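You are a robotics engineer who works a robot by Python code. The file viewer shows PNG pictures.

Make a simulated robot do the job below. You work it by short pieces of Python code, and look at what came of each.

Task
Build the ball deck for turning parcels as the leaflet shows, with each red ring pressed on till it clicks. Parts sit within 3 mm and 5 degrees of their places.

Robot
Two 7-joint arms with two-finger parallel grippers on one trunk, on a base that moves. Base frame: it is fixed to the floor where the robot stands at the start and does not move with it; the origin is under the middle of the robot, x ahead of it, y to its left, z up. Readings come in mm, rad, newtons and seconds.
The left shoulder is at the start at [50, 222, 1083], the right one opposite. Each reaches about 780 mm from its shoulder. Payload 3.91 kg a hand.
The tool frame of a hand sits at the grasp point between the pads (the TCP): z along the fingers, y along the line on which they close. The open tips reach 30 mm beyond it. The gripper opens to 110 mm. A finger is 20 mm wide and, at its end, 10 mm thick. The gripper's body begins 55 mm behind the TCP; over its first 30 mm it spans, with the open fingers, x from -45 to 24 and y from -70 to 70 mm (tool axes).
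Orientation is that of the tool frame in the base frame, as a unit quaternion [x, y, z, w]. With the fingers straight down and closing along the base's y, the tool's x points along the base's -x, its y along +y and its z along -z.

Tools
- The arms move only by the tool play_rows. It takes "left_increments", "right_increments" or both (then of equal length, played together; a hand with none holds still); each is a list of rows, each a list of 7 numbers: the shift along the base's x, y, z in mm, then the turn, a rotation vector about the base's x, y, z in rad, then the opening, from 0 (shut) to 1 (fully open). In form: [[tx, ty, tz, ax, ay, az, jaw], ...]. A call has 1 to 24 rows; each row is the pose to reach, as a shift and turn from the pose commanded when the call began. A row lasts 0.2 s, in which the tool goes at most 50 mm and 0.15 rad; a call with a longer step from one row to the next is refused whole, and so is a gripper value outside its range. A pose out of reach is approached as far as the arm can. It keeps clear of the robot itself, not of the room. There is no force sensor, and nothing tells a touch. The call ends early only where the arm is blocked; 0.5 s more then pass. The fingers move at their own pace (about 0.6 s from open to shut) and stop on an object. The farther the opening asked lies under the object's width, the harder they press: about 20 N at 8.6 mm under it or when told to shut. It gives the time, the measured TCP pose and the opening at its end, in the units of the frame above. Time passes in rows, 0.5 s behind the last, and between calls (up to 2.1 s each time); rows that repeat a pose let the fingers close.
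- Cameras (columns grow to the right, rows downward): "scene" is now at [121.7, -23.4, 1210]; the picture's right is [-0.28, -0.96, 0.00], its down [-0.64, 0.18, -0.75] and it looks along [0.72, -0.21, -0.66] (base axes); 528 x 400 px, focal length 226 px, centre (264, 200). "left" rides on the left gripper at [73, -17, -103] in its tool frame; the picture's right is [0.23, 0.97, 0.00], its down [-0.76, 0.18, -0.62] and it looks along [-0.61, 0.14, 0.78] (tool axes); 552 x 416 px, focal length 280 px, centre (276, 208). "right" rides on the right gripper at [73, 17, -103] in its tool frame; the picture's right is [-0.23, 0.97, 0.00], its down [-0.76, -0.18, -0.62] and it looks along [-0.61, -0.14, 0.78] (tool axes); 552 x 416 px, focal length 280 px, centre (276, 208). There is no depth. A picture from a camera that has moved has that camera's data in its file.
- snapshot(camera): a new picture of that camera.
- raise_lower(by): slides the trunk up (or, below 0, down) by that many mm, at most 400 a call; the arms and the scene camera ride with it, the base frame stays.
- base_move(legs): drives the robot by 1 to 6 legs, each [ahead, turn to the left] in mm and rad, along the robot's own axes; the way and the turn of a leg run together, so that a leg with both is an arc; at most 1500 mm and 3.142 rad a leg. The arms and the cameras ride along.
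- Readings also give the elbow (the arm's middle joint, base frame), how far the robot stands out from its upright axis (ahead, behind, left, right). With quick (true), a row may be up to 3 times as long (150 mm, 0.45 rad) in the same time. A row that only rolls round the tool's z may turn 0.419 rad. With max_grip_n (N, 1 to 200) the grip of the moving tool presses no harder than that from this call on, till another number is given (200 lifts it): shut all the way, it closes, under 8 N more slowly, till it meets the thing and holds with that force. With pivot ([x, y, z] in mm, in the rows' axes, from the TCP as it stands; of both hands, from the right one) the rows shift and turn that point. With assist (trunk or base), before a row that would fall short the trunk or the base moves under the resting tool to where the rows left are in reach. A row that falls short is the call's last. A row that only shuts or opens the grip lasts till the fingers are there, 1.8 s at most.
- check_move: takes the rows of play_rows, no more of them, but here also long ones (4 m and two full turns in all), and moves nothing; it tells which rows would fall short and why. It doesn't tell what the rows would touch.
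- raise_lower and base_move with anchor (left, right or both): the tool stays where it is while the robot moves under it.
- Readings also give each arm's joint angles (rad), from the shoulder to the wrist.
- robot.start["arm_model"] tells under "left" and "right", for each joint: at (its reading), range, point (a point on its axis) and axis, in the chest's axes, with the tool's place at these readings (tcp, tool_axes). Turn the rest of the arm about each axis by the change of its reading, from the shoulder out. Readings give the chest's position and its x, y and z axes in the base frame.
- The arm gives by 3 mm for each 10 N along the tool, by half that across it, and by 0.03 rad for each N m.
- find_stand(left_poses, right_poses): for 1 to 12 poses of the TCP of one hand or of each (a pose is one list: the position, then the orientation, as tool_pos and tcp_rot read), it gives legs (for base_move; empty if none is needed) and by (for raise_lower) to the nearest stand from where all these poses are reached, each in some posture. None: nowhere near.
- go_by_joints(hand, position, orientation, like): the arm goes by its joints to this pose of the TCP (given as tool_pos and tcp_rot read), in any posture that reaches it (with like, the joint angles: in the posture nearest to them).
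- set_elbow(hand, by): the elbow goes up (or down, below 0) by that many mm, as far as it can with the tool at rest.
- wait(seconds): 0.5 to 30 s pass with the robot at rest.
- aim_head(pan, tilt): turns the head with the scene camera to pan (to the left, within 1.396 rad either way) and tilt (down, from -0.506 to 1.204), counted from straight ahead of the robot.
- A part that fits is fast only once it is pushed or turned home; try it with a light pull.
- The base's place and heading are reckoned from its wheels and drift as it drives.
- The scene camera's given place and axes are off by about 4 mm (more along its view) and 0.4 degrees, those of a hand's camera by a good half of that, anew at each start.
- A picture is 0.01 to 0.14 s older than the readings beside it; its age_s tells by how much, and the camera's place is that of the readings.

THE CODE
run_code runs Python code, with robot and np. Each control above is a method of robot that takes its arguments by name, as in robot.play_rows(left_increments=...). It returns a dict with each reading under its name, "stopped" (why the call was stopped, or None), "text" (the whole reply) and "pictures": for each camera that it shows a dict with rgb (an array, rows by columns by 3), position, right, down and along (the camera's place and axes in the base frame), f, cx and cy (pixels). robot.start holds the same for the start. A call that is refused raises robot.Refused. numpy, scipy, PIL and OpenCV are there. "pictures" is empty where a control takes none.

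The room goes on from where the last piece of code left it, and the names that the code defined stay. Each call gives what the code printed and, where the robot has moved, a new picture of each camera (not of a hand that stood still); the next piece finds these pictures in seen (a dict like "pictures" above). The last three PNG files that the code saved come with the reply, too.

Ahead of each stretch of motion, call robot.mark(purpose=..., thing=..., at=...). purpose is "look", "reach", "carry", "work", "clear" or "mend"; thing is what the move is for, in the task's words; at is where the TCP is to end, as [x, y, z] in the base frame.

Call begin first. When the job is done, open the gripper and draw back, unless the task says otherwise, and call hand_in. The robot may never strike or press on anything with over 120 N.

Request:
begin()

```text
The code runs in /workdir/runs/start0.
time: 0.0
left_tool_pos: [254.1, 114.4, 1166.6]
left_tcp_rot: [0.0, 1.0, 0.001, -0.001]
left_grip_width: 110.3
left_joint angles: [2.098, 0.578, -1.1, 1.967, -0.794, 2.011, -1.457]
left_elbow: [270.1, 369.2, 1219.3]
right_tool_pos: [311.5, -140.1, 1114.4]
right_tcp_rot: [0.001, 1.0, 0.001, -0.001]
right_grip_width: 109.9
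right_joint angles: [1.92, 0.679, -1.145, 1.988, -1.012, 2.011, -1.644]
right_elbow: [276.6, -397.0, 1175.8]
trunk travel left (down, up): [-325.0, 157.0]
robot x, y, heading: [3.2, -0.7, 0.0]
stands out: [357.0, 293.0, 438.0, 463.0]
chest position: [0.1, -0.3, 1083.0]
chest axes: [[1.0, 0.0, 0.0], [0.0, 1.0, 0.0], [0.0, 0.0, 1.0]]
head pan, tilt: [-0.279, 0.723]
at 0 s; pictures: scene, right, left
```

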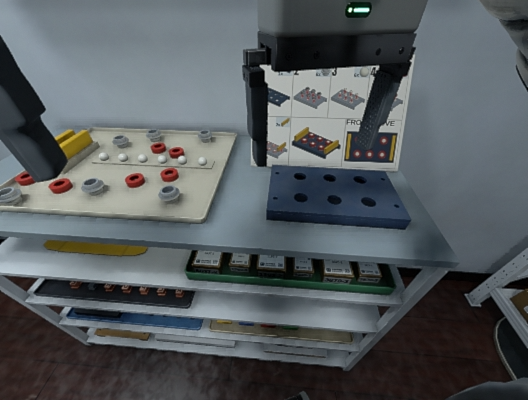

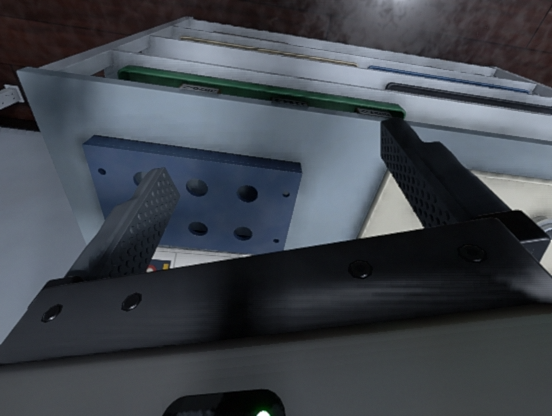

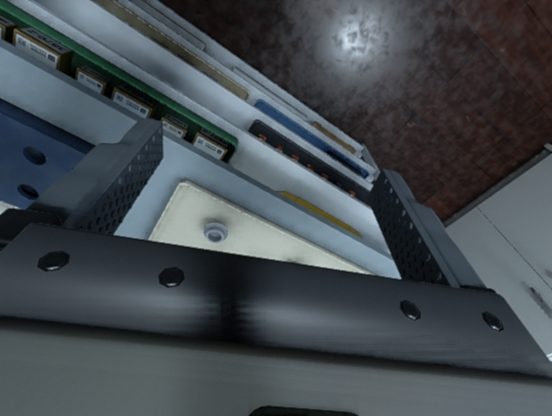

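```python
from PIL import Image
import json
print(robot.start.keys())
for k,v in robot.start['pictures'].items():
    print(k,{a:b for a,b in v.items() if a!='rgb'})
def up(rgb,box,s,name):
    im=Image.fromarray(rgb).crop(box)
    im=im.resize((im.width*s,im.height*s),Image.LANCZOS); im.save(name)
P0=robot.start['pictures']
up(P0['scene']['rgb'],(230,40,440,240),5,'a.png')
up(P0['scene']['rgb'],(0,110,260,240),5,'b.png')
print(json.dumps(robot.start['arm_model'],default=lambda a:np.array(a).tolist()))
print([m for m in dir(robot) if not m.startswith('_')])
```

```text
dict_keys(['stopped', 'text', 'time', 'left_tool_pos', 'left_tcp_rot', 'left_grip_width', 'left_joint angles', 'left_elbow', 'right_tool_pos', 'right_tcp_rot', 'right_grip_width', 'right_joint angles', 'right_elbow', 'trunk travel left (down, up)', 'robot x, y, heading', 'stands out', 'chest position', 'chest axes', 'head pan, tilt', 'pictures', 'arm_model'])
scene {'position': array([ 121.7,  -23.4, 1210. ]), 'right': array([-0.275 , -0.9615,  0.    ]), 'down': array([-0.6354,  0.1817, -0.7505]), 'along': array([ 0.7216, -0.2064, -0.6609]), 'f': 226.5, 'cx': 264.0, 'cy': 200.0, 'age_s': 0.043}
right {'position': array([ 237.7, -123.8, 1219.4]), 'right': array([ 2.267e-01,  9.740e-01, -6.000e-04]), 'down': array([ 0.7618, -0.1769,  0.6233]), 'along': array([ 0.6069, -0.1417, -0.782 ]), 'f': 280.3, 'cx': 276.0, 'cy': 208.0, 'age_s': 0.019}
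left {'position': array([ 181.7,   99.2, 1270. ]), 'right': array([-0.2297,  0.9733, -0.0016]), 'down': array([0.7616, 0.1807, 0.6224]), 'along': array([ 0.606 ,  0.1417, -0.7827]), 'f': 280.3, 'cx': 276.0, 'cy': 208.0, 'age_s': 0.019}
{"left": {"at": [2.09789, 0.57683, -1.09903, 1.96629, -0.79343, 2.00992, -1.457], "range": [[-1.15192, 2.96706], [-0.40143, 2.56563], [-2.56563, 2.56563], [0.03491, 2.51327], [-2.86234, 2.86234], [-2.00713, 2.00713], [-3.00197, 3.00197]], "point": [[50.0, 157.8, 0.0], [50.0, 222.2, 0.0], [114.7, 270.9, 37.6], [269.4, 369.6, 138.2], [274.8, 291.1, 190.1], [254.7, 115.0, 273.5], [254.7, 115.0, 218.5]], "axis": [[0.0, -1.0, 0.0], [-0.5031, 0.0, 0.8643], [-0.7244, -0.5454, -0.4216], [0.6623, -0.3809, -0.6451], [0.1026, 0.8991, -0.4256], [0.9935, -0.1134, -0.0001], [0.0002, 0.0004, 1.0]], "slides": [false, false, false, false, false, false, false], "tcp": [254.7, 114.9, 83.5], "tool_axes": [[-1.0, -0.0002, 0.0002], [-0.0002, 1.0, -0.0004], [-0.0002, -0.0004, -1.0]]}, "right": {"at": [1.91916, 0.67841, -1.14529, 1.98863, -1.01247, 2.00992, -1.64323], "range": [[-1.15192, 2.96706], [-0.40143, 2.56563], [-2.56563, 2.56563], [0.03491, 2.51327], [-2.86234, 2.86234], [-2.00713, 2.00713], [-3.00197, 3.00197]], "point": [[50.0, -157.8, 0.0], [50.0, -222.2, 0.0], [115.3, -278.3, 23.7], [275.7, -394.8, 90.8], [298.3, -317.4, 139.5], [311.1, -140.6, 222.8], [311.1, -140.6, 167.8]], "axis": [[0.0, -1.0, 0.0], [0.3414, 0.0, -0.9399], [0.7318, -0.6276, 0.2658], [-0.5545, -0.3214, 0.7677], [0.0654, 0.9028, 0.4252], [-0.9974, 0.0723, -0.0001], [0.0001, -0.0001, -1.0]], "slides": [false, false, false, false, false, false, false], "tcp": [311.1, -140.6, 32.8], "tool_axes": [[-1.0, -0.0001, -0.0001], [-0.0001, 1.0, -0.0001], [0.0001, -0.0001, -1.0]]}}
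['Refused', 'start']
at 0 s; pictures: a.png, b.png
```

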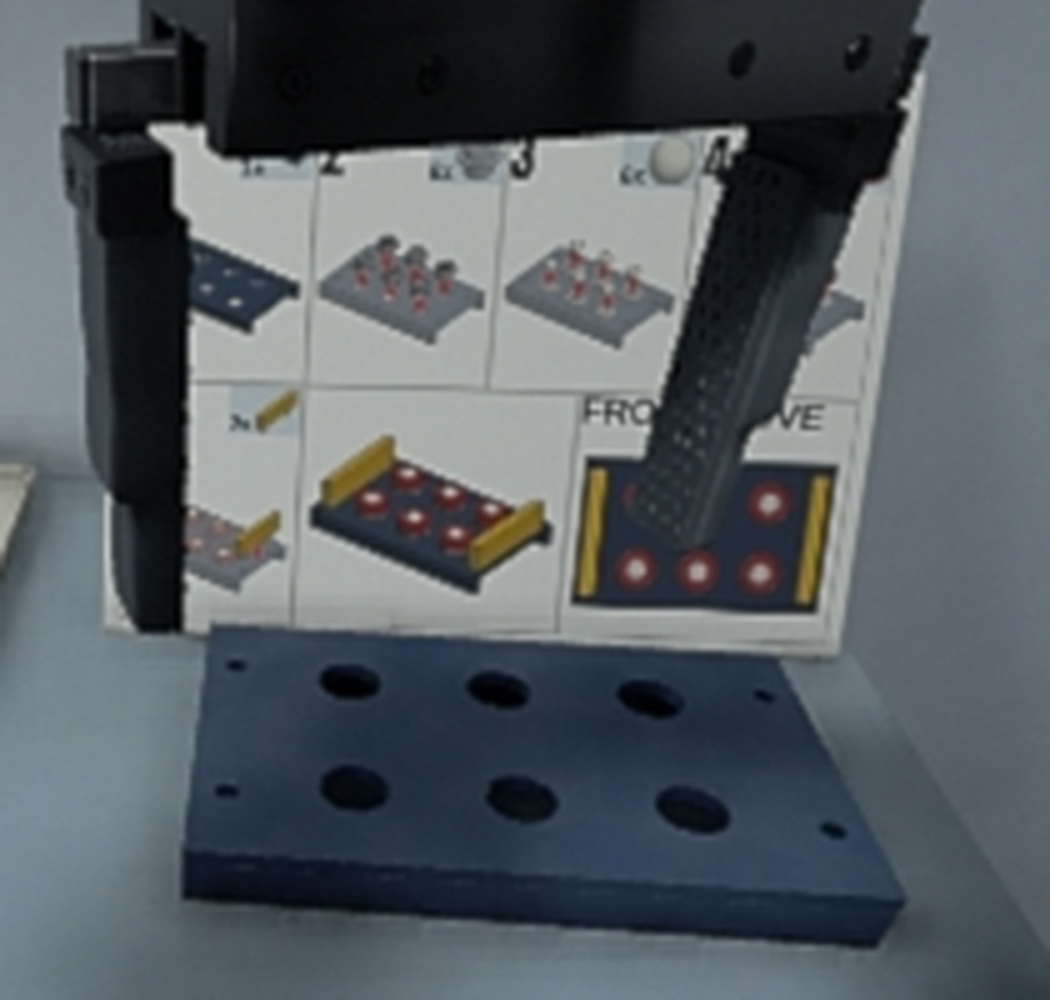

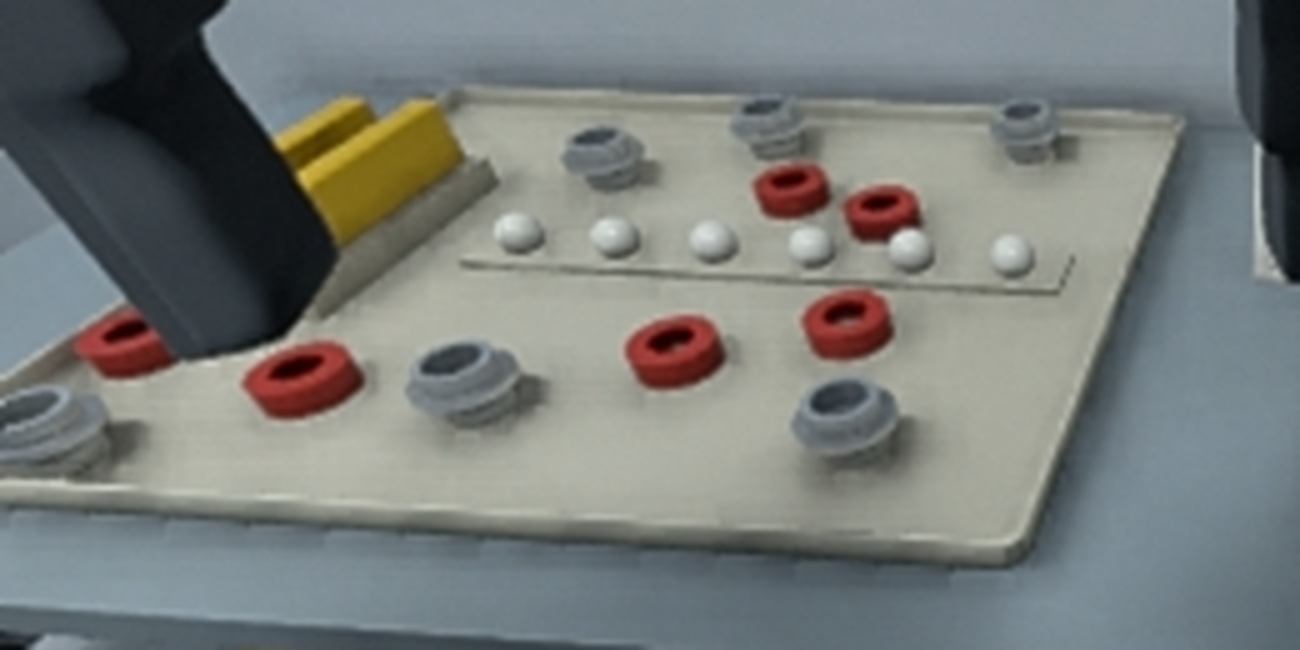

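```python
from scipy.spatial.transform import Rotation as Rot
import cv2
def ray(c,u,v):
    d=c['along']+c['right']*(u-c['cx'])/c['f']+c['down']*(v-c['cy'])/c['f']
    return d/np.linalg.norm(d)
def onz(c,u,v,z):
    d=ray(c,u,v); return c['position']+d*(z-c['position'][2])/d[2]
def proj(c,p):
    d=np.asarray(p,float)-c['position']; a=d@c['along']
    return np.stack([c['cx']+c['f']*(d@c['right'])/a, c['cy']+c['f']*(d@c['down'])/a],-1)
def tri(obs):
    A=np.zeros((3,3));b=np.zeros(3)
    for c,u,v in obs:
        d=ray(c,u,v);M=np.eye(3)-np.outer(d,d);A+=M;b+=M@c['position']
    p=np.linalg.solve(A,b)
    return p,[np.round(proj(c,p)-[u,v],1) for c,u,v in obs]
S=P0['scene'];R_=P0['right'];L_=P0['left']
for a,b in [((300.8,197.6),(247,193)),((300,176),(242,233)),((334.2,199.8),(197,187)),((329.6,178),(198,229)),((275.4,198.2),(286,195)),((396.6,206),(102,172))]:
    print(tri([(S,*a),(R_,*b)]))
print(tri([(S,169.2,190.2),(L_,215,233)]))
up(R_['rgb'],(60,110,420,290),3,'a.png')
up(L_['rgb'],(120,150,420,290),4,'b.png')
```

```text
(array([ 477.1689772 , -219.97078473,  866.05952061]), [array([2.6, 0.9]), array([3.8, 1.6])])
(array([ 559.83862207, -253.59969092,  863.74662204]), [array([2.6, 0.9]), array([3.7, 1.6])])
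(array([ 446.13915147, -288.46167491,  870.09608066]), [array([2.9, 0.5]), array([4.2, 1.3])])
(array([ 532.61992114, -324.87786691,  863.35138893]), [array([2.5, 0.5]), array([3.7, 1.1])])
(array([ 499.14548661, -163.97549617,  859.09362173]), [array([1.9, 0.9]), array([2.8, 1.5])])
(array([ 387.03588728, -405.83539957,  875.80935325]), [array([ 3.3, -0.1]), array([5.1, 0.5])])
(array([556.26823967,  71.24418601, 893.95575204]), [array([-0.,  0.]), array([-0.,  0.])])
at 0 s; pictures: a.png, b.png
```

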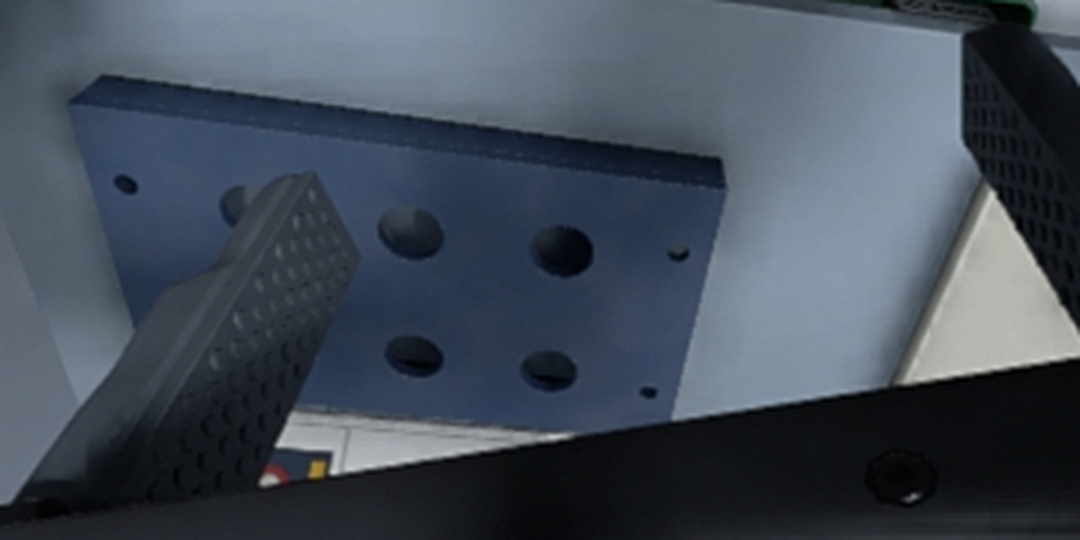

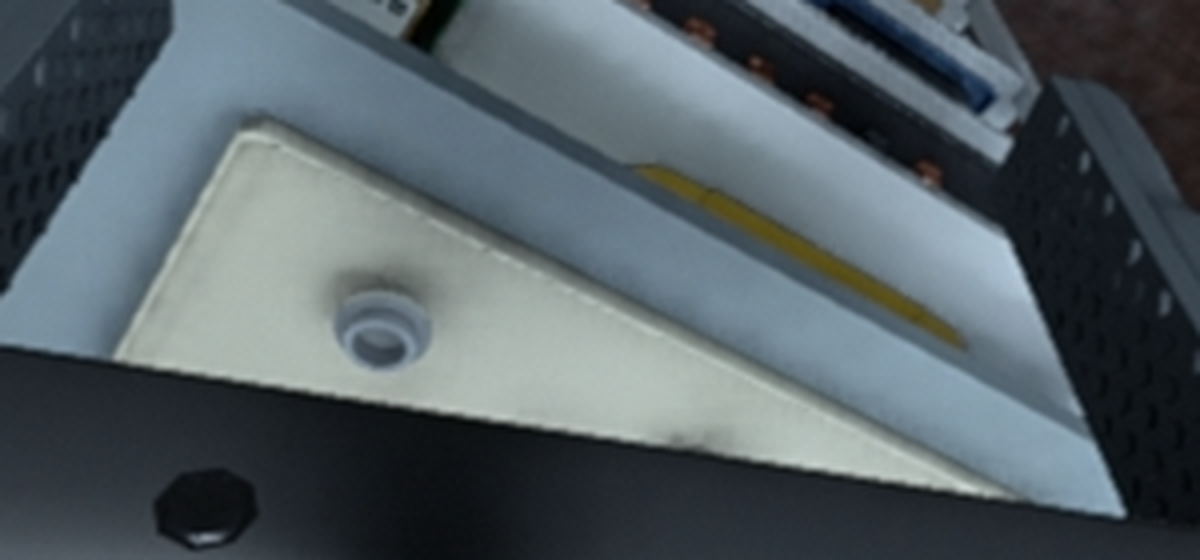

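```python
robot.mark(purpose="look",thing="tray of parts",at=[254,114,1167])
r=robot.aim_head(pan=0.25,tilt=0.62)
print(r['text'])
S1=r['pictures'].get('scene') or robot.snapshot(camera='scene')['pictures']['scene']
print({a:b for a,b in S1.items() if a!='rgb'})
up(S1['rgb'],(0,0,528,400),2,'a.png')
```

```text
time: 1.4
left_tool_pos: [254.1, 114.4, 1166.6]
left_tcp_rot: [0.0, 1.0, 0.001, -0.001]
left_grip_width: 110.3
left_joint angles: [2.098, 0.578, -1.1, 1.967, -0.794, 2.011, -1.457]
left_elbow: [270.1, 369.2, 1219.3]
right_tool_pos: [311.5, -140.1, 1114.4]
right_tcp_rot: [0.001, 1.0, 0.001, -0.001]
right_grip_width: 109.9
right_joint angles: [1.92, 0.679, -1.145, 1.988, -1.012, 2.011, -1.644]
right_elbow: [276.6, -397.0, 1175.8]
trunk travel left (down, up): [-325.0, 157.0]
robot x, y, heading: [3.2, -0.7, 0.0]
stands out: [357.0, 293.0, 438.0, 463.0]
chest position: [0.1, -0.3, 1083.0]
chest axes: [[1.0, 0.0, 0.0], [0.0, 1.0, 0.0], [0.0, 0.0, 1.0]]
head pan, tilt: [0.251, 0.621]
{'position': array([ 125.9,   22.1, 1218.8]), 'right': array([ 0.2485, -0.9686,  0.    ]), 'down': array([-0.5634, -0.1445, -0.8135]), 'along': array([ 0.7879,  0.2021, -0.5816]), 'f': 226.5, 'cx': 264.0, 'cy': 200.0, 'age_s': 0.029}
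at 1 s; pictures: scene, a.png
```

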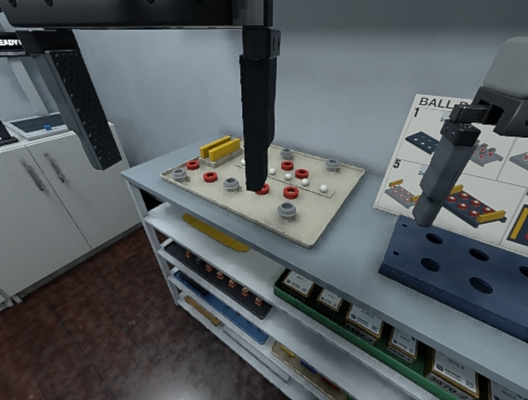

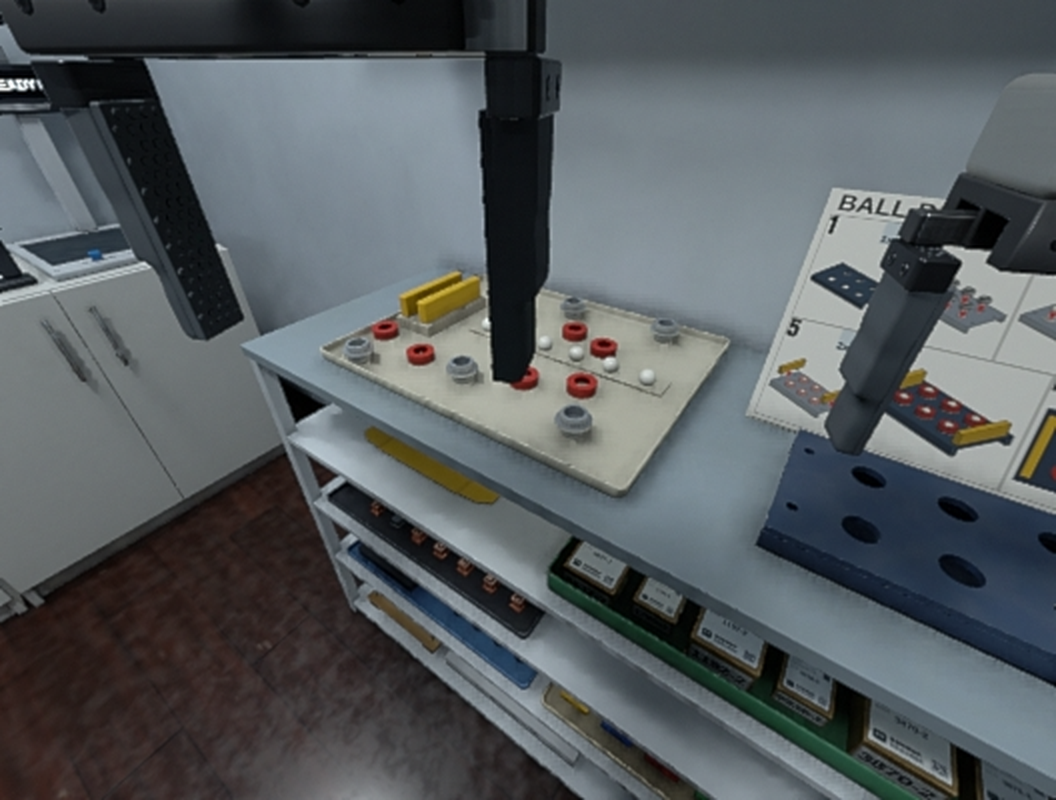

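```python
def topview(c,z,x0,x1,y0,y1,s=1.0,grid=100,name=None):
    # image: up = +x, left = +y
    H=int((x1-x0)*s);W=int((y1-y0)*s)
    X=x1-(np.arange(H)+.5)/s;Y=y1-(np.arange(W)+.5)/s
    XX,YY=np.meshgrid(X,Y,indexing='ij')
    uv=proj(c,np.stack([XX,YY,np.full_like(XX,z)],-1)).astype(np.float32)
    im=cv2.remap(c['rgb'],uv[...,0]-0.5,uv[...,1]-0.5,cv2.INTER_CUBIC)
    if grid:
        for x in np.arange(np.ceil(x0/grid)*grid,x1,grid):
            v=int((x1-x)*s);cv2.line(im,(0,v),(W,v),(0,255,0),1);cv2.putText(im,str(int(x)),(2,v-2),0,0.4,(255,255,0))
        for y in np.arange(np.ceil(y0/grid)*grid,y1,grid):
            u=int((y1-y)*s);cv2.line(im,(u,0),(u,H),(0,255,0),1);cv2.putText(im,str(int(y)),(u+2,12),0,0.4,(255,255,0))
    if name: Image.fromarray(im).save(name)
    return im
topview(S1,845,250,1150,-550,750,0.9,name='a.png')
topview(S,845,250,1150,-550,750,0.9,name='b.png')
up(S1['rgb'],(360,80,528,260),6,'c.png')
print(tri([(S,169.2,190.2),(L_,215,233),(S1,287,207)]))
```

```text
(array([555.47877113,  72.67344262, 893.46865026]), [array([-0.6,  0.5]), array([ 0.8, -0.3]), array([ 1.3, -0.5])])
at 1 s; pictures: a.png, b.png, c.png
```

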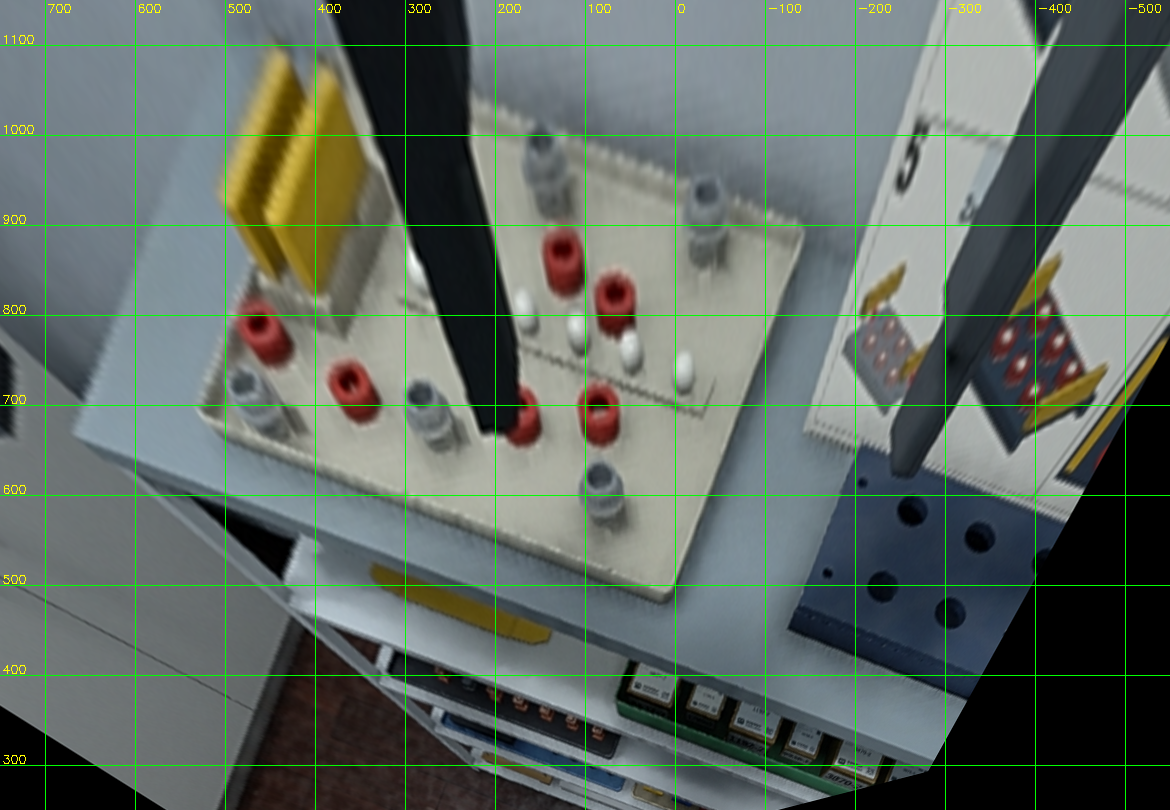

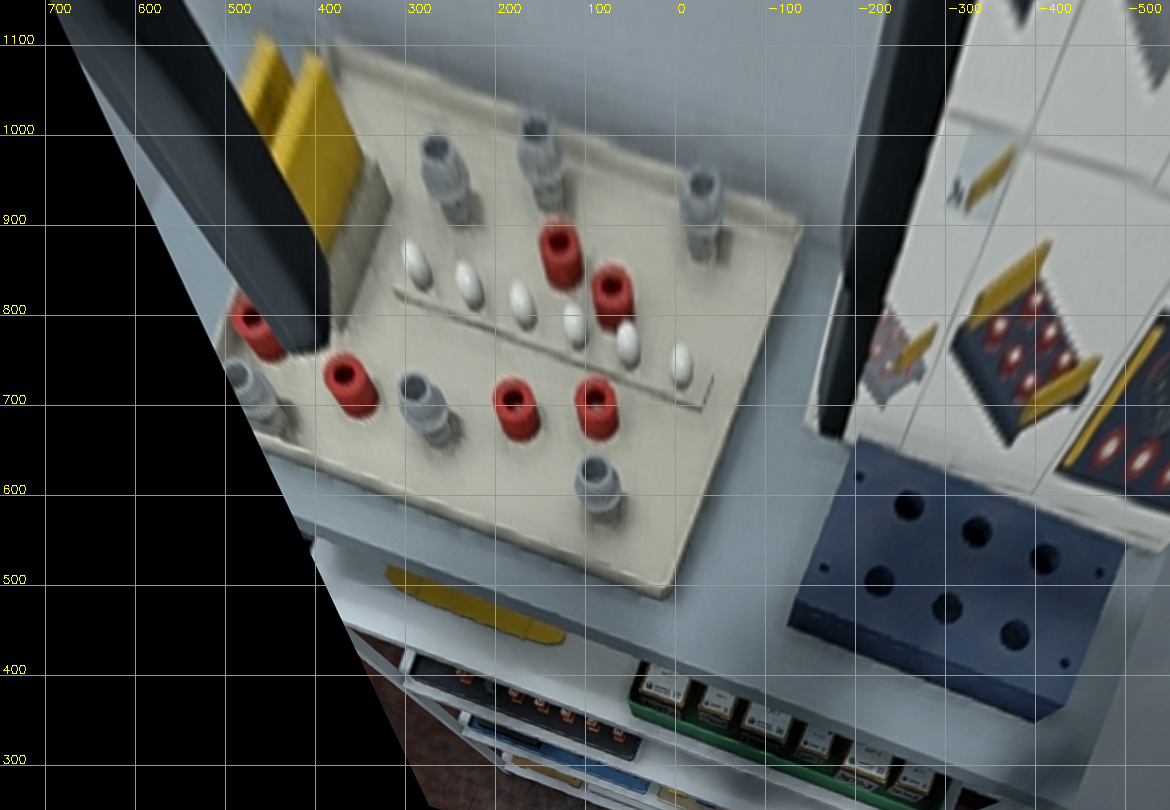

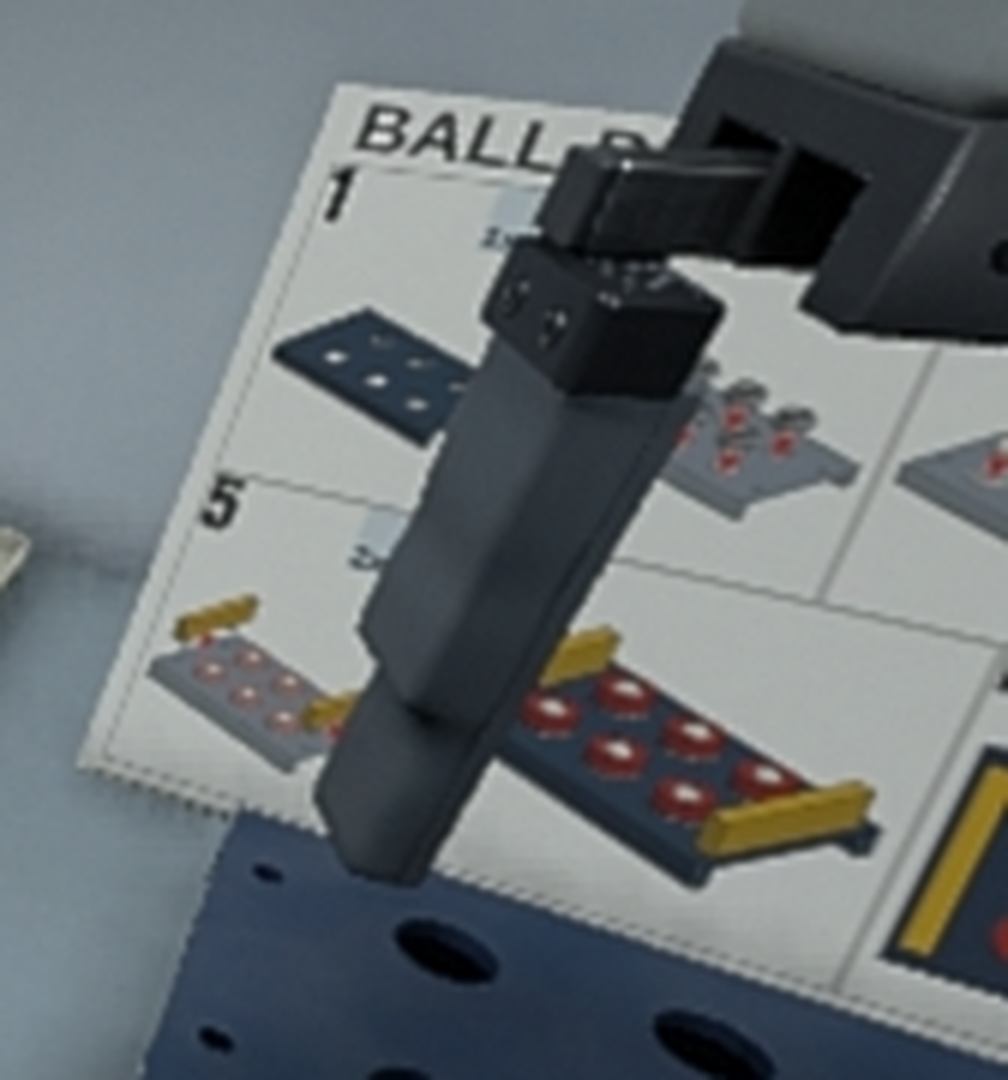

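```python
robot.mark(purpose="look",thing="floor room beside the bench",at=[254,114,1167])
r=robot.aim_head(pan=-0.75,tilt=1.15)
S2=r['pictures'].get('scene') or robot.snapshot(camera='scene')['pictures']['scene']
print({a:b for a,b in S2.items() if a!='rgb'})
g=(255*(S2['rgb']/255.)**0.6).astype(np.uint8)
up(g,(0,0,528,400),2,'a.png')
```

```text
{'position': array([  83.9,  -41. , 1178.4]), 'right': array([-0.6824, -0.731 ,  0.    ]), 'down': array([-0.6673,  0.623 , -0.4081]), 'along': array([ 0.2983, -0.2785, -0.9129]), 'f': 226.5, 'cx': 264.0, 'cy': 200.0, 'age_s': 0.036}
at 3 s; pictures: scene, a.png
```

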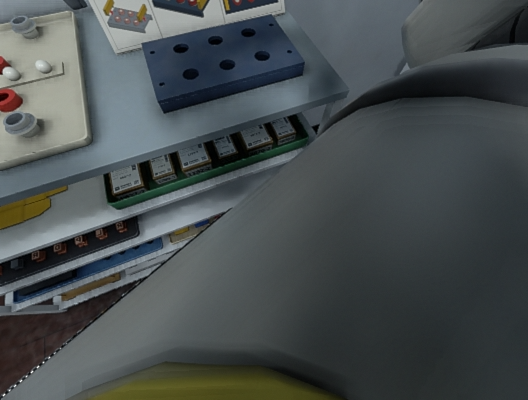

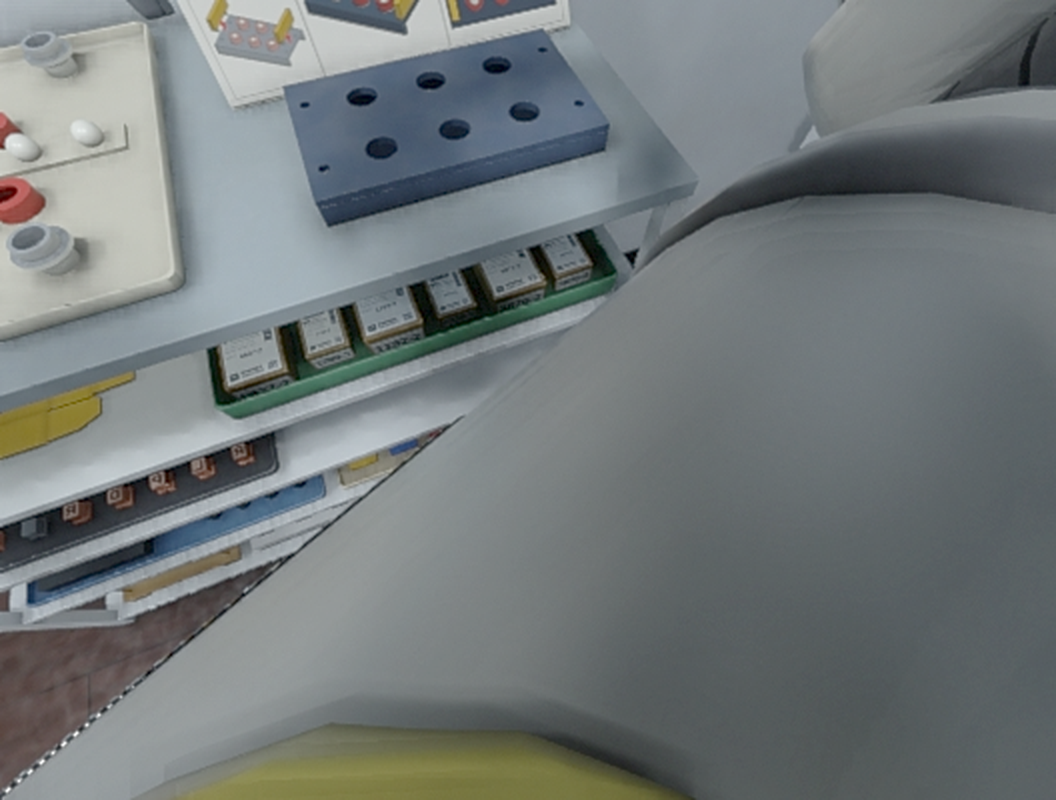

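```python
r=robot.aim_head(pan=0.0,tilt=1.2)
S3=r['pictures'].get('scene') or robot.snapshot(camera='scene')['pictures']['scene']
print({a:b for a,b in S3.items() if a!='rgb'})
g=(255*(S3['rgb']/255.)**0.6).astype(np.uint8)
up(g,(0,0,528,400),2,'a.png')
```

```text
{'position': array([  96.3,   -1.7, 1175.5]), 'right': array([-0.0294, -0.9996,  0.    ]), 'down': array([-0.9315,  0.0274, -0.3627]), 'along': array([ 0.3625, -0.0107, -0.9319]), 'f': 226.5, 'cx': 264.0, 'cy': 200.0, 'age_s': 0.052}
at 4 s; pictures: scene, a.png
```

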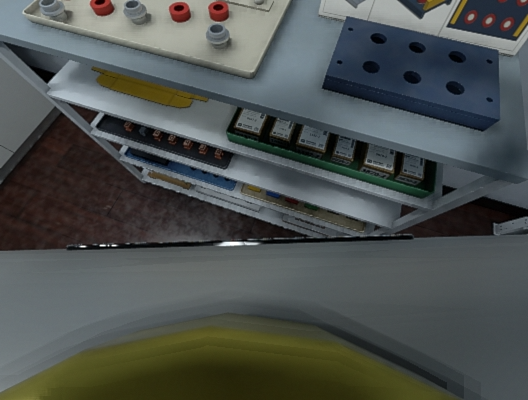

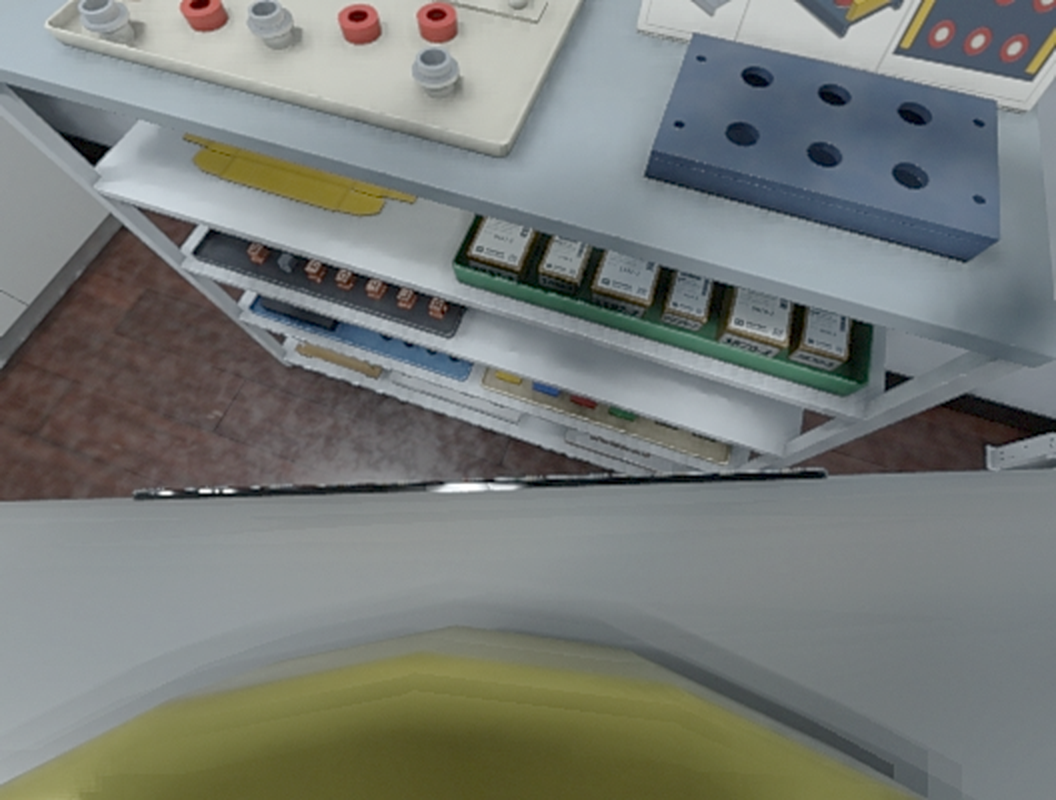

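```python
def zoom(c,box,s,name=None,gamma=1.0,step=10,pts=None):
    rgb=c['rgb'] if isinstance(c,dict) else c
    x0,y0,x1,y1=[int(b) for b in box]
    g=(255*(rgb/255.)**gamma).astype(np.uint8)
    im=Image.fromarray(g).crop((x0,y0,x1,y1)).resize(((x1-x0)*s,(y1-y0)*s),Image.BICUBIC)
    im=np.array(im)
    if step:
        for x in range(int(np.ceil(x0/step))*step,x1,step):
            cv2.line(im,((x-x0)*s,0),((x-x0)*s,6),(255,255,0),1)
            if x%(2*step)==0: cv2.putText(im,str(x),((x-x0)*s-10,18),0,0.4,(255,255,0))
        for y in range(int(np.ceil(y0/step))*step,y1,step):
            cv2.line(im,(0,(y-y0)*s),(6,(y-y0)*s),(255,255,0),1)
            if y%(2*step)==0: cv2.putText(im,str(y),(8,(y-y0)*s+4),0,0.4,(255,255,0))
    if pts is not None:
        for u,v in np.reshape(pts,(-1,2)):
            cv2.circle(im,(int(round((u-x0)*s-.5)),int(round((v-y0)*s-.5))),1,(0,255,0),-1)
    if name: Image.fromarray(im).save(name)
    return im
# coordinates: pixel edge convention (pixel i spans i..i+1)
from scipy import ndimage as ndi
def darkblob(c,u,v,r):
    g=c['rgb'][...,2].astype(float)
    u0,v0=int(u),int(v)
    y0,y1,x0,x1=max(v0-r,0),v0+r+1,max(u0-r,0),u0+r+1
    p=g[y0:y1,x0:x1]
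    bg=np.median(np.r_[p[0],p[-1],p[:,0],p[:,-1]])
    lo=np.percentile(p,3)
    w=np.clip((bg-p)/(bg-lo)*2.5-0.5,0,1)
    lab,n=ndi.label(w>0.3);k=lab[v0-y0,u0-x0]
    m=ndi.binary_dilation(ndi.binary_fill_holes(lab==k));w=np.maximum(w,ndi.binary_erosion(ndi.binary_fill_holes(lab==k)))*m
    Y,X=np.mgrid[y0:y1,x0:x1]
    return np.array([(w*X).sum()/w.sum()+.5,(w*Y).sum()/w.sum()+.5])
guess={'S':{'h00':(300.8,197.6),'h01':(334.2,199.8),'h02':(368.4,202),'h10':(300,176),'h11':(329.6,178),'h12':(360,179.6),'p00':(275.4,198.2),'p01':(396.6,206),'p10':(277,173),'p11':(383,179)},
'S1':{'h00':(430,265),'h01':(481,285),'h10':(434,238),'h11':(479,254),'p00':(396,253.5),'p10':(404.5,225.5)},
'S2':{'h00':(191,74),'h01':(227,65),'h02':(262,56),'h10':(181,48),'h11':(215,40),'h12':(248,32),'p00':(161.5,84),'p10':(152,52),'p01':(289.5,51.5),'p11':(271,25)},
'S3':{'h00':(371,67),'h01':(412.5,77),'h02':(455,88),'h10':(378.5,38),'h11':(417.5,47.5),'h12':(457.5,57),'p00':(339.5,62),'p10':(350.5,29.5),'p01':(489.5,99.5),'p11':(489.5,61.5)},
'R':{'h00':(247,193),'h01':(197,187),'h10':(242,233),'h11':(198,229),'p00':(286,195),'p10':(276,241),'p01':(102,172)}}
CAM={'S':S,'S1':S1,'S2':S2,'S3':S3,'R':R_,'L':L_}
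obs0={}
for cn,d in guess.items():
    for k,(u,v) in d.items():
        obs0[cn,k]=darkblob(CAM[cn],u,v,14 if k[0]=='h' else 5)
for k in guess['S']:
    o=[(CAM[cn],*obs0[cn,k]) for cn in guess if (cn,k) in obs0 and cn!='R']
    print(k,*tri(o))
zoom(R_,(80,130,320,260),5,'a.png',0.7,pts=[obs0[k] for k in obs0 if k[0]=='R'])
zoom(S3,(320,10,520,130),5,'b.png',0.7,pts=[obs0[k] for k in obs0 if k[0]=='S3'])
```

```text
h00 [ 455.91105921 -202.4511022   888.7490623 ] [array([0.2, 0.5]), array([ 0.4, -0.8]), array([0.1, 1.6]), array([ 0.6, -1.1])]
h01 [ 428.68768649 -267.47773396  889.71506169] [array([0.2, 0.6]), array([ 0.2, -0.8]), array([0.1, 1.4]), array([ 0.8, -1.4])]
h02 [ 408.74774911 -339.90158411  884.08731852] [array([0.1, 0.1]), array([0.3, 1.2]), array([ 0.7, -1.5])]
h10 [ 530.82513873 -231.87365758  887.97125224] [array([0.2, 0.4]), array([ 0.4, -0.6]), array([0.1, 1.6]), array([ 0.5, -1.1])]
h11 [ 503.38577284 -297.31222163  888.81202255] [array([0.2, 0.4]), array([ 0.2, -0.6]), array([0.1, 1.4]), array([ 0.7, -1.2])]
h12 [ 486.04738009 -371.3506852   882.16498885] [array([0.3, 0. ]), array([0.2, 1.2]), array([ 0.5, -1.4])]
p00 [ 470.90217865 -149.27058608  887.54631835] [array([0.1, 0.3]), array([ 0.6, -0.7]), array([0.1, 1.8]), array([ 0.5, -1. ])]
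p01 [ 381.57831542 -389.59161692  883.65487147] [array([0.1, 0.1]), array([0.3, 1.2]), array([ 0.8, -1.6])]
p10 [ 563.68880618 -185.18506771  885.11245339] [array([0.4, 0.3]), array([ 0.5, -0.7]), array([0. , 1.7]), array([ 0.3, -1.1])]
p11 [ 472.16010741 -425.97872804  882.56512315] [array([0.3, 0.1]), array([0.2, 1.2]), array([ 0.7, -1.5])]
at 4 s; pictures: a.png, b.png
```

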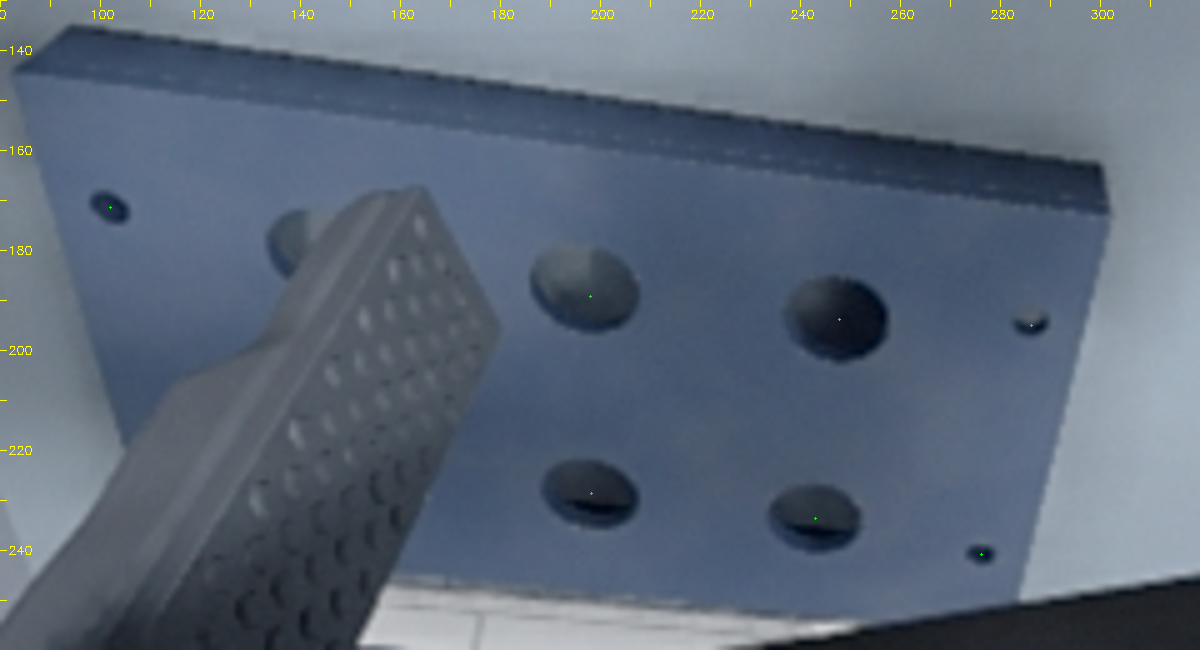

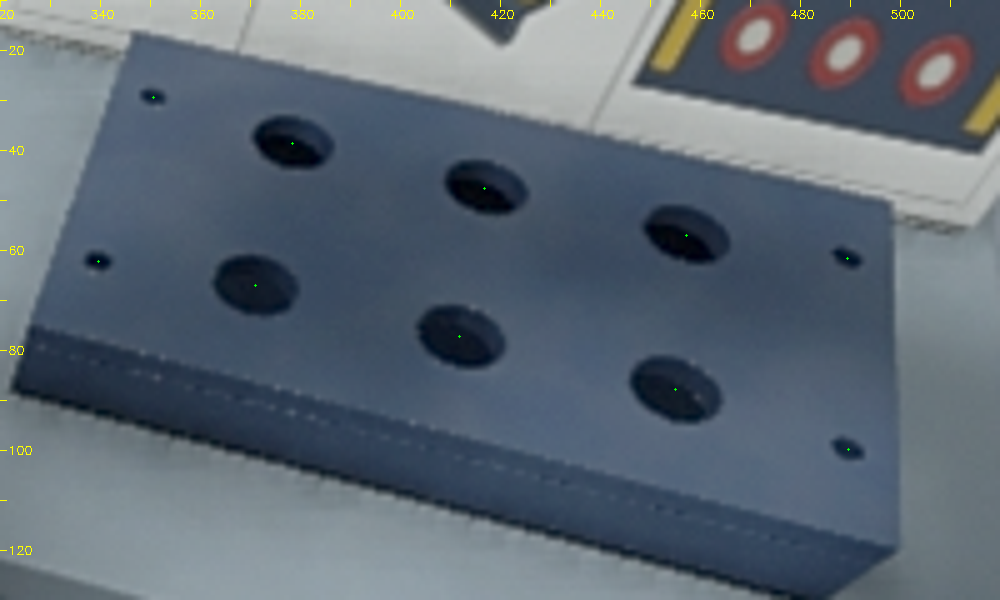

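```python
from scipy.optimize import least_squares
AM=robot.start['arm_model']
def fk(side,q,allpts=False):
    m=AM[side];R=np.eye(3);t=np.zeros(3);pts=[]
    for i in range(7):
        p=np.array(m['point'][i]);a=np.array(m['axis'][i]);a=a/np.linalg.norm(a)
        pts.append(R@p+t)
        Ri=cv2.Rodrigues(a*(q[i]-m['at'][i]))[0]
        t=t+R@(p-Ri@p);R=R@Ri
    tcp=R@np.array(m['tcp'])+t;T=R@np.array(m['tool_axes']).T
    return (tcp,T,np.array(pts)) if allpts else (tcp,T)
for e in [0.035,0.1,0.2,0.3,0.4,0.5,0.7,0.9,1.2]:
    q=np.array(AM['left']['at']);q[3]=e
    _,_,pts=fk('left',q,True);print(e,np.linalg.norm(pts[5]-pts[1]).round(1))
print(fk('left',np.zeros(7),True))
# rough part places
rough={'cA':(S,169.2,190.2,890),'cB':(S,92.5,183,890),'cC':(S1,179,172,890),'cD':(S,205,132,890),'cE':(S,153,132,890),'cF':(S,120.5,138.5,890),
'r1':(S,169.5,172,877),'r2':(S,135,178,877),'r3':(S,60.5,183.5,877),'r4':(S,25,176,877),'r5':(S,176.5,150.5,877),'r6':(S,158.5,146,877),
'b1':(S,202.3,161,876),'b2':(S,182,160,876),'b3':(S,162,159,876),'b4':(S,142.5,158,876),'b5':(S,123,157.3,876),'b6':(S,103.7,156.5,876),
'y1n':(S1,210.5,151,925),'y1f':(S1,238,139,925),'y2n':(S1,201.5,148,925),'y2f':(S1,229,136,925),
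'e1':(S3,100,71.5,857),'e2':(S3,500,169,857),'eL':(S1,121,173,857),'eR':(S,458,263,857),'trayNR':(S,204,220,865),'trayFR':(S,236.5,134,865),'leafBL':(S,251,166,857),'leafBR':(S,398,171,857)}
RP={k:onz(*v) for k,v in rough.items()}
for k in ['h00','h01','h02','h10','h11','h12','p00','p01','p10','p11']: RP[k]=onz(S,*obs0['S',k],885)
d=RP['eL']-RP['eR'];ang=np.arctan2(d[1],d[0])-np.pi/2;print('table normal',ang)
Rt=Rot.from_euler('z',ang).as_matrix()
for k,p in RP.items(): print(k,p.round(0),(Rt.T@p).round(0))
```

```text
0.035 586.2
0.1 586.9
0.2 586.7
0.3 585.0
0.4 581.9
0.5 577.3
0.7 563.8
0.9 544.7
1.2 505.9
(array([  49.96396957,  222.28823804, -775.59241349]), array([[-1.00000004e+00,  3.82551794e-05,  6.06913197e-05],
       [ 3.81858913e-05,  1.00000008e+00,  1.76352023e-04],
       [-6.07645828e-05,  1.76314345e-04, -1.00000008e+00]]), array([[  50.        ,  157.8       ,    0.        ],
       [  50.        ,  222.2       ,    0.        ],
       [  49.95178016,  222.20896247,  -89.28346764],
       [  69.95221197,  222.26441789, -297.59602044],
       [  49.94115665,  222.27712313, -389.70778681],
       [  49.90234442,  222.30917382, -585.59238923],
       [  49.9287872 ,  222.31043695, -640.59238286]]))
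table normal -0.3596923552199305
cA [562.  72. 890.] [500. 266. 890.]
cB [639. 245. 890.] [512. 455. 890.]
cC [648. 421. 890.] [459. 622. 890.]
cD [845. -31. 890.] [801. 268. 890.]
cE [891. 131. 890.] [788. 436. 890.]
cF [870. 224. 890.] [735. 516. 890.]
r1 [658.  78. 877.] [589. 304. 877.]
r2 [654. 160. 877.] [556. 380. 877.]
r3 [679. 330. 877.] [519. 548. 877.]
r4 [740. 428. 877.] [542. 661. 877.]
r5 [770.  61. 877.] [699. 328. 877.]
r6 [813. 113. 877.] [721. 393. 877.]
b1 [691.  -8. 876.] [649. 235. 876.]
b2 [712.  46. 876.] [650. 293. 876.]
b3 [733. 100. 876.] [651. 351. 876.]
b4 [754. 153. 876.] [651. 409. 876.]
b5 [773. 207. 876.] [651. 466. 876.]
b6 [793. 260. 876.] [650. 523. 876.]
y1n [742. 357. 925.] [569. 595. 925.]
y1f [864. 308. 925.] [701. 592. 925.]
y2n [757. 396. 925.] [570. 637. 925.]
y2f [885. 350. 925.] [705. 639. 925.]
e1 [496. 304. 857.] [358. 460. 857.]
e2 [ 262. -383.  857.] [ 380. -266.  857.]
eL [647. 642. 857.] [380. 829. 857.]
eR [ 247. -421.  857.] [ 380. -307.  857.]
trayNR [472.   7. 865.] [439. 173. 865.]
trayFR [ 855. -135.  865.] [848. 175. 865.]
leafBL [ 658. -138.  857.] [664. 102. 857.]
leafBR [ 522. -522.  857.] [ 672. -305.  857.]
h00 [ 462. -205.  885.] [504. -29. 885.]
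h01 [ 435. -272.  885.] [ 503. -101.  885.]
h02 [ 408. -339.  885.] [ 501. -174.  885.]
h10 [ 536. -234.  885.] [584. -30. 885.]
h11 [ 510. -301.  885.] [ 583. -102.  885.]
h12 [ 483. -368.  885.] [ 582. -174.  885.]
p00 [ 475. -150.  885.] [497.  26. 885.]
p01 [ 381. -388.  885.] [ 493. -229.  885.]
p10 [ 566. -185.  885.] [594.  26. 885.]
p11 [ 470. -423.  885.] [ 589. -230.  885.]
at 4 s; pictures: none, as the robot has not moved
```

```python
def Rdown(yaw,tilt=0):
    # fingers down; yaw about z from the default (camera toward -x); tilt>0 leans the finger tips forward
    return Rot.from_euler('z',yaw)*Rot.from_euler('y',-tilt)*Rot.from_quat([0,1,0,0])
def T2B(u,w,z): return Rt@np.array([u,w,z],float)
def pose(p,R): return [*map(float,p),*map(float,R.as_quat())]
keys=[(801,268,905),(788,436,905),(735,516,905),(542,661,900),(637,638,930),(459,622,905),(582,-174,915),(501,-174,915),(541,-230,940),(504,-29,915),(500,266,905)]
poses=[pose(T2B(*k),Rdown(ang)) for k in keys]
for kw in ['left_poses','right_poses']:
    try:
        r=robot.find_stand(**{kw:poses});print(r['text'])
    except Exception as e: print(e)
r=robot.find_stand(left_poses=[pose(T2B(801,268,905),Rdown(ang))]);print(r['text'])
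r=robot.find_stand(left_poses=[pose(T2B(870,268,905),Rdown(ang))]);print(r['text'])
r=robot.find_stand(left_poses=[pose(T2B(1000,268,905),Rdown(ang))]);print(r['text'])
zoom(L_,(130,0,552,130),3,'a.png',0.45)
zoom(S,(200,300,528,400),3,'b.png',0.45)
zoom(R_,(0,0,552,130),2,'c.png',0.45)
```

```text
legs: [[0.0, 0.785], [212.1, 0.0], [0.0, -2.356]]
by: -100.0
legs: [[0.0, 0.785], [212.1, 0.0], [0.0, 0.262]]
by: -100.0
legs: [[0.0, 0.785], [212.1, 0.0], [0.0, -2.356]]
by: 0.0
legs: None
by: None
legs: None
by: None
at 4 s; pictures: scene, a.png, b.png, c.png
```

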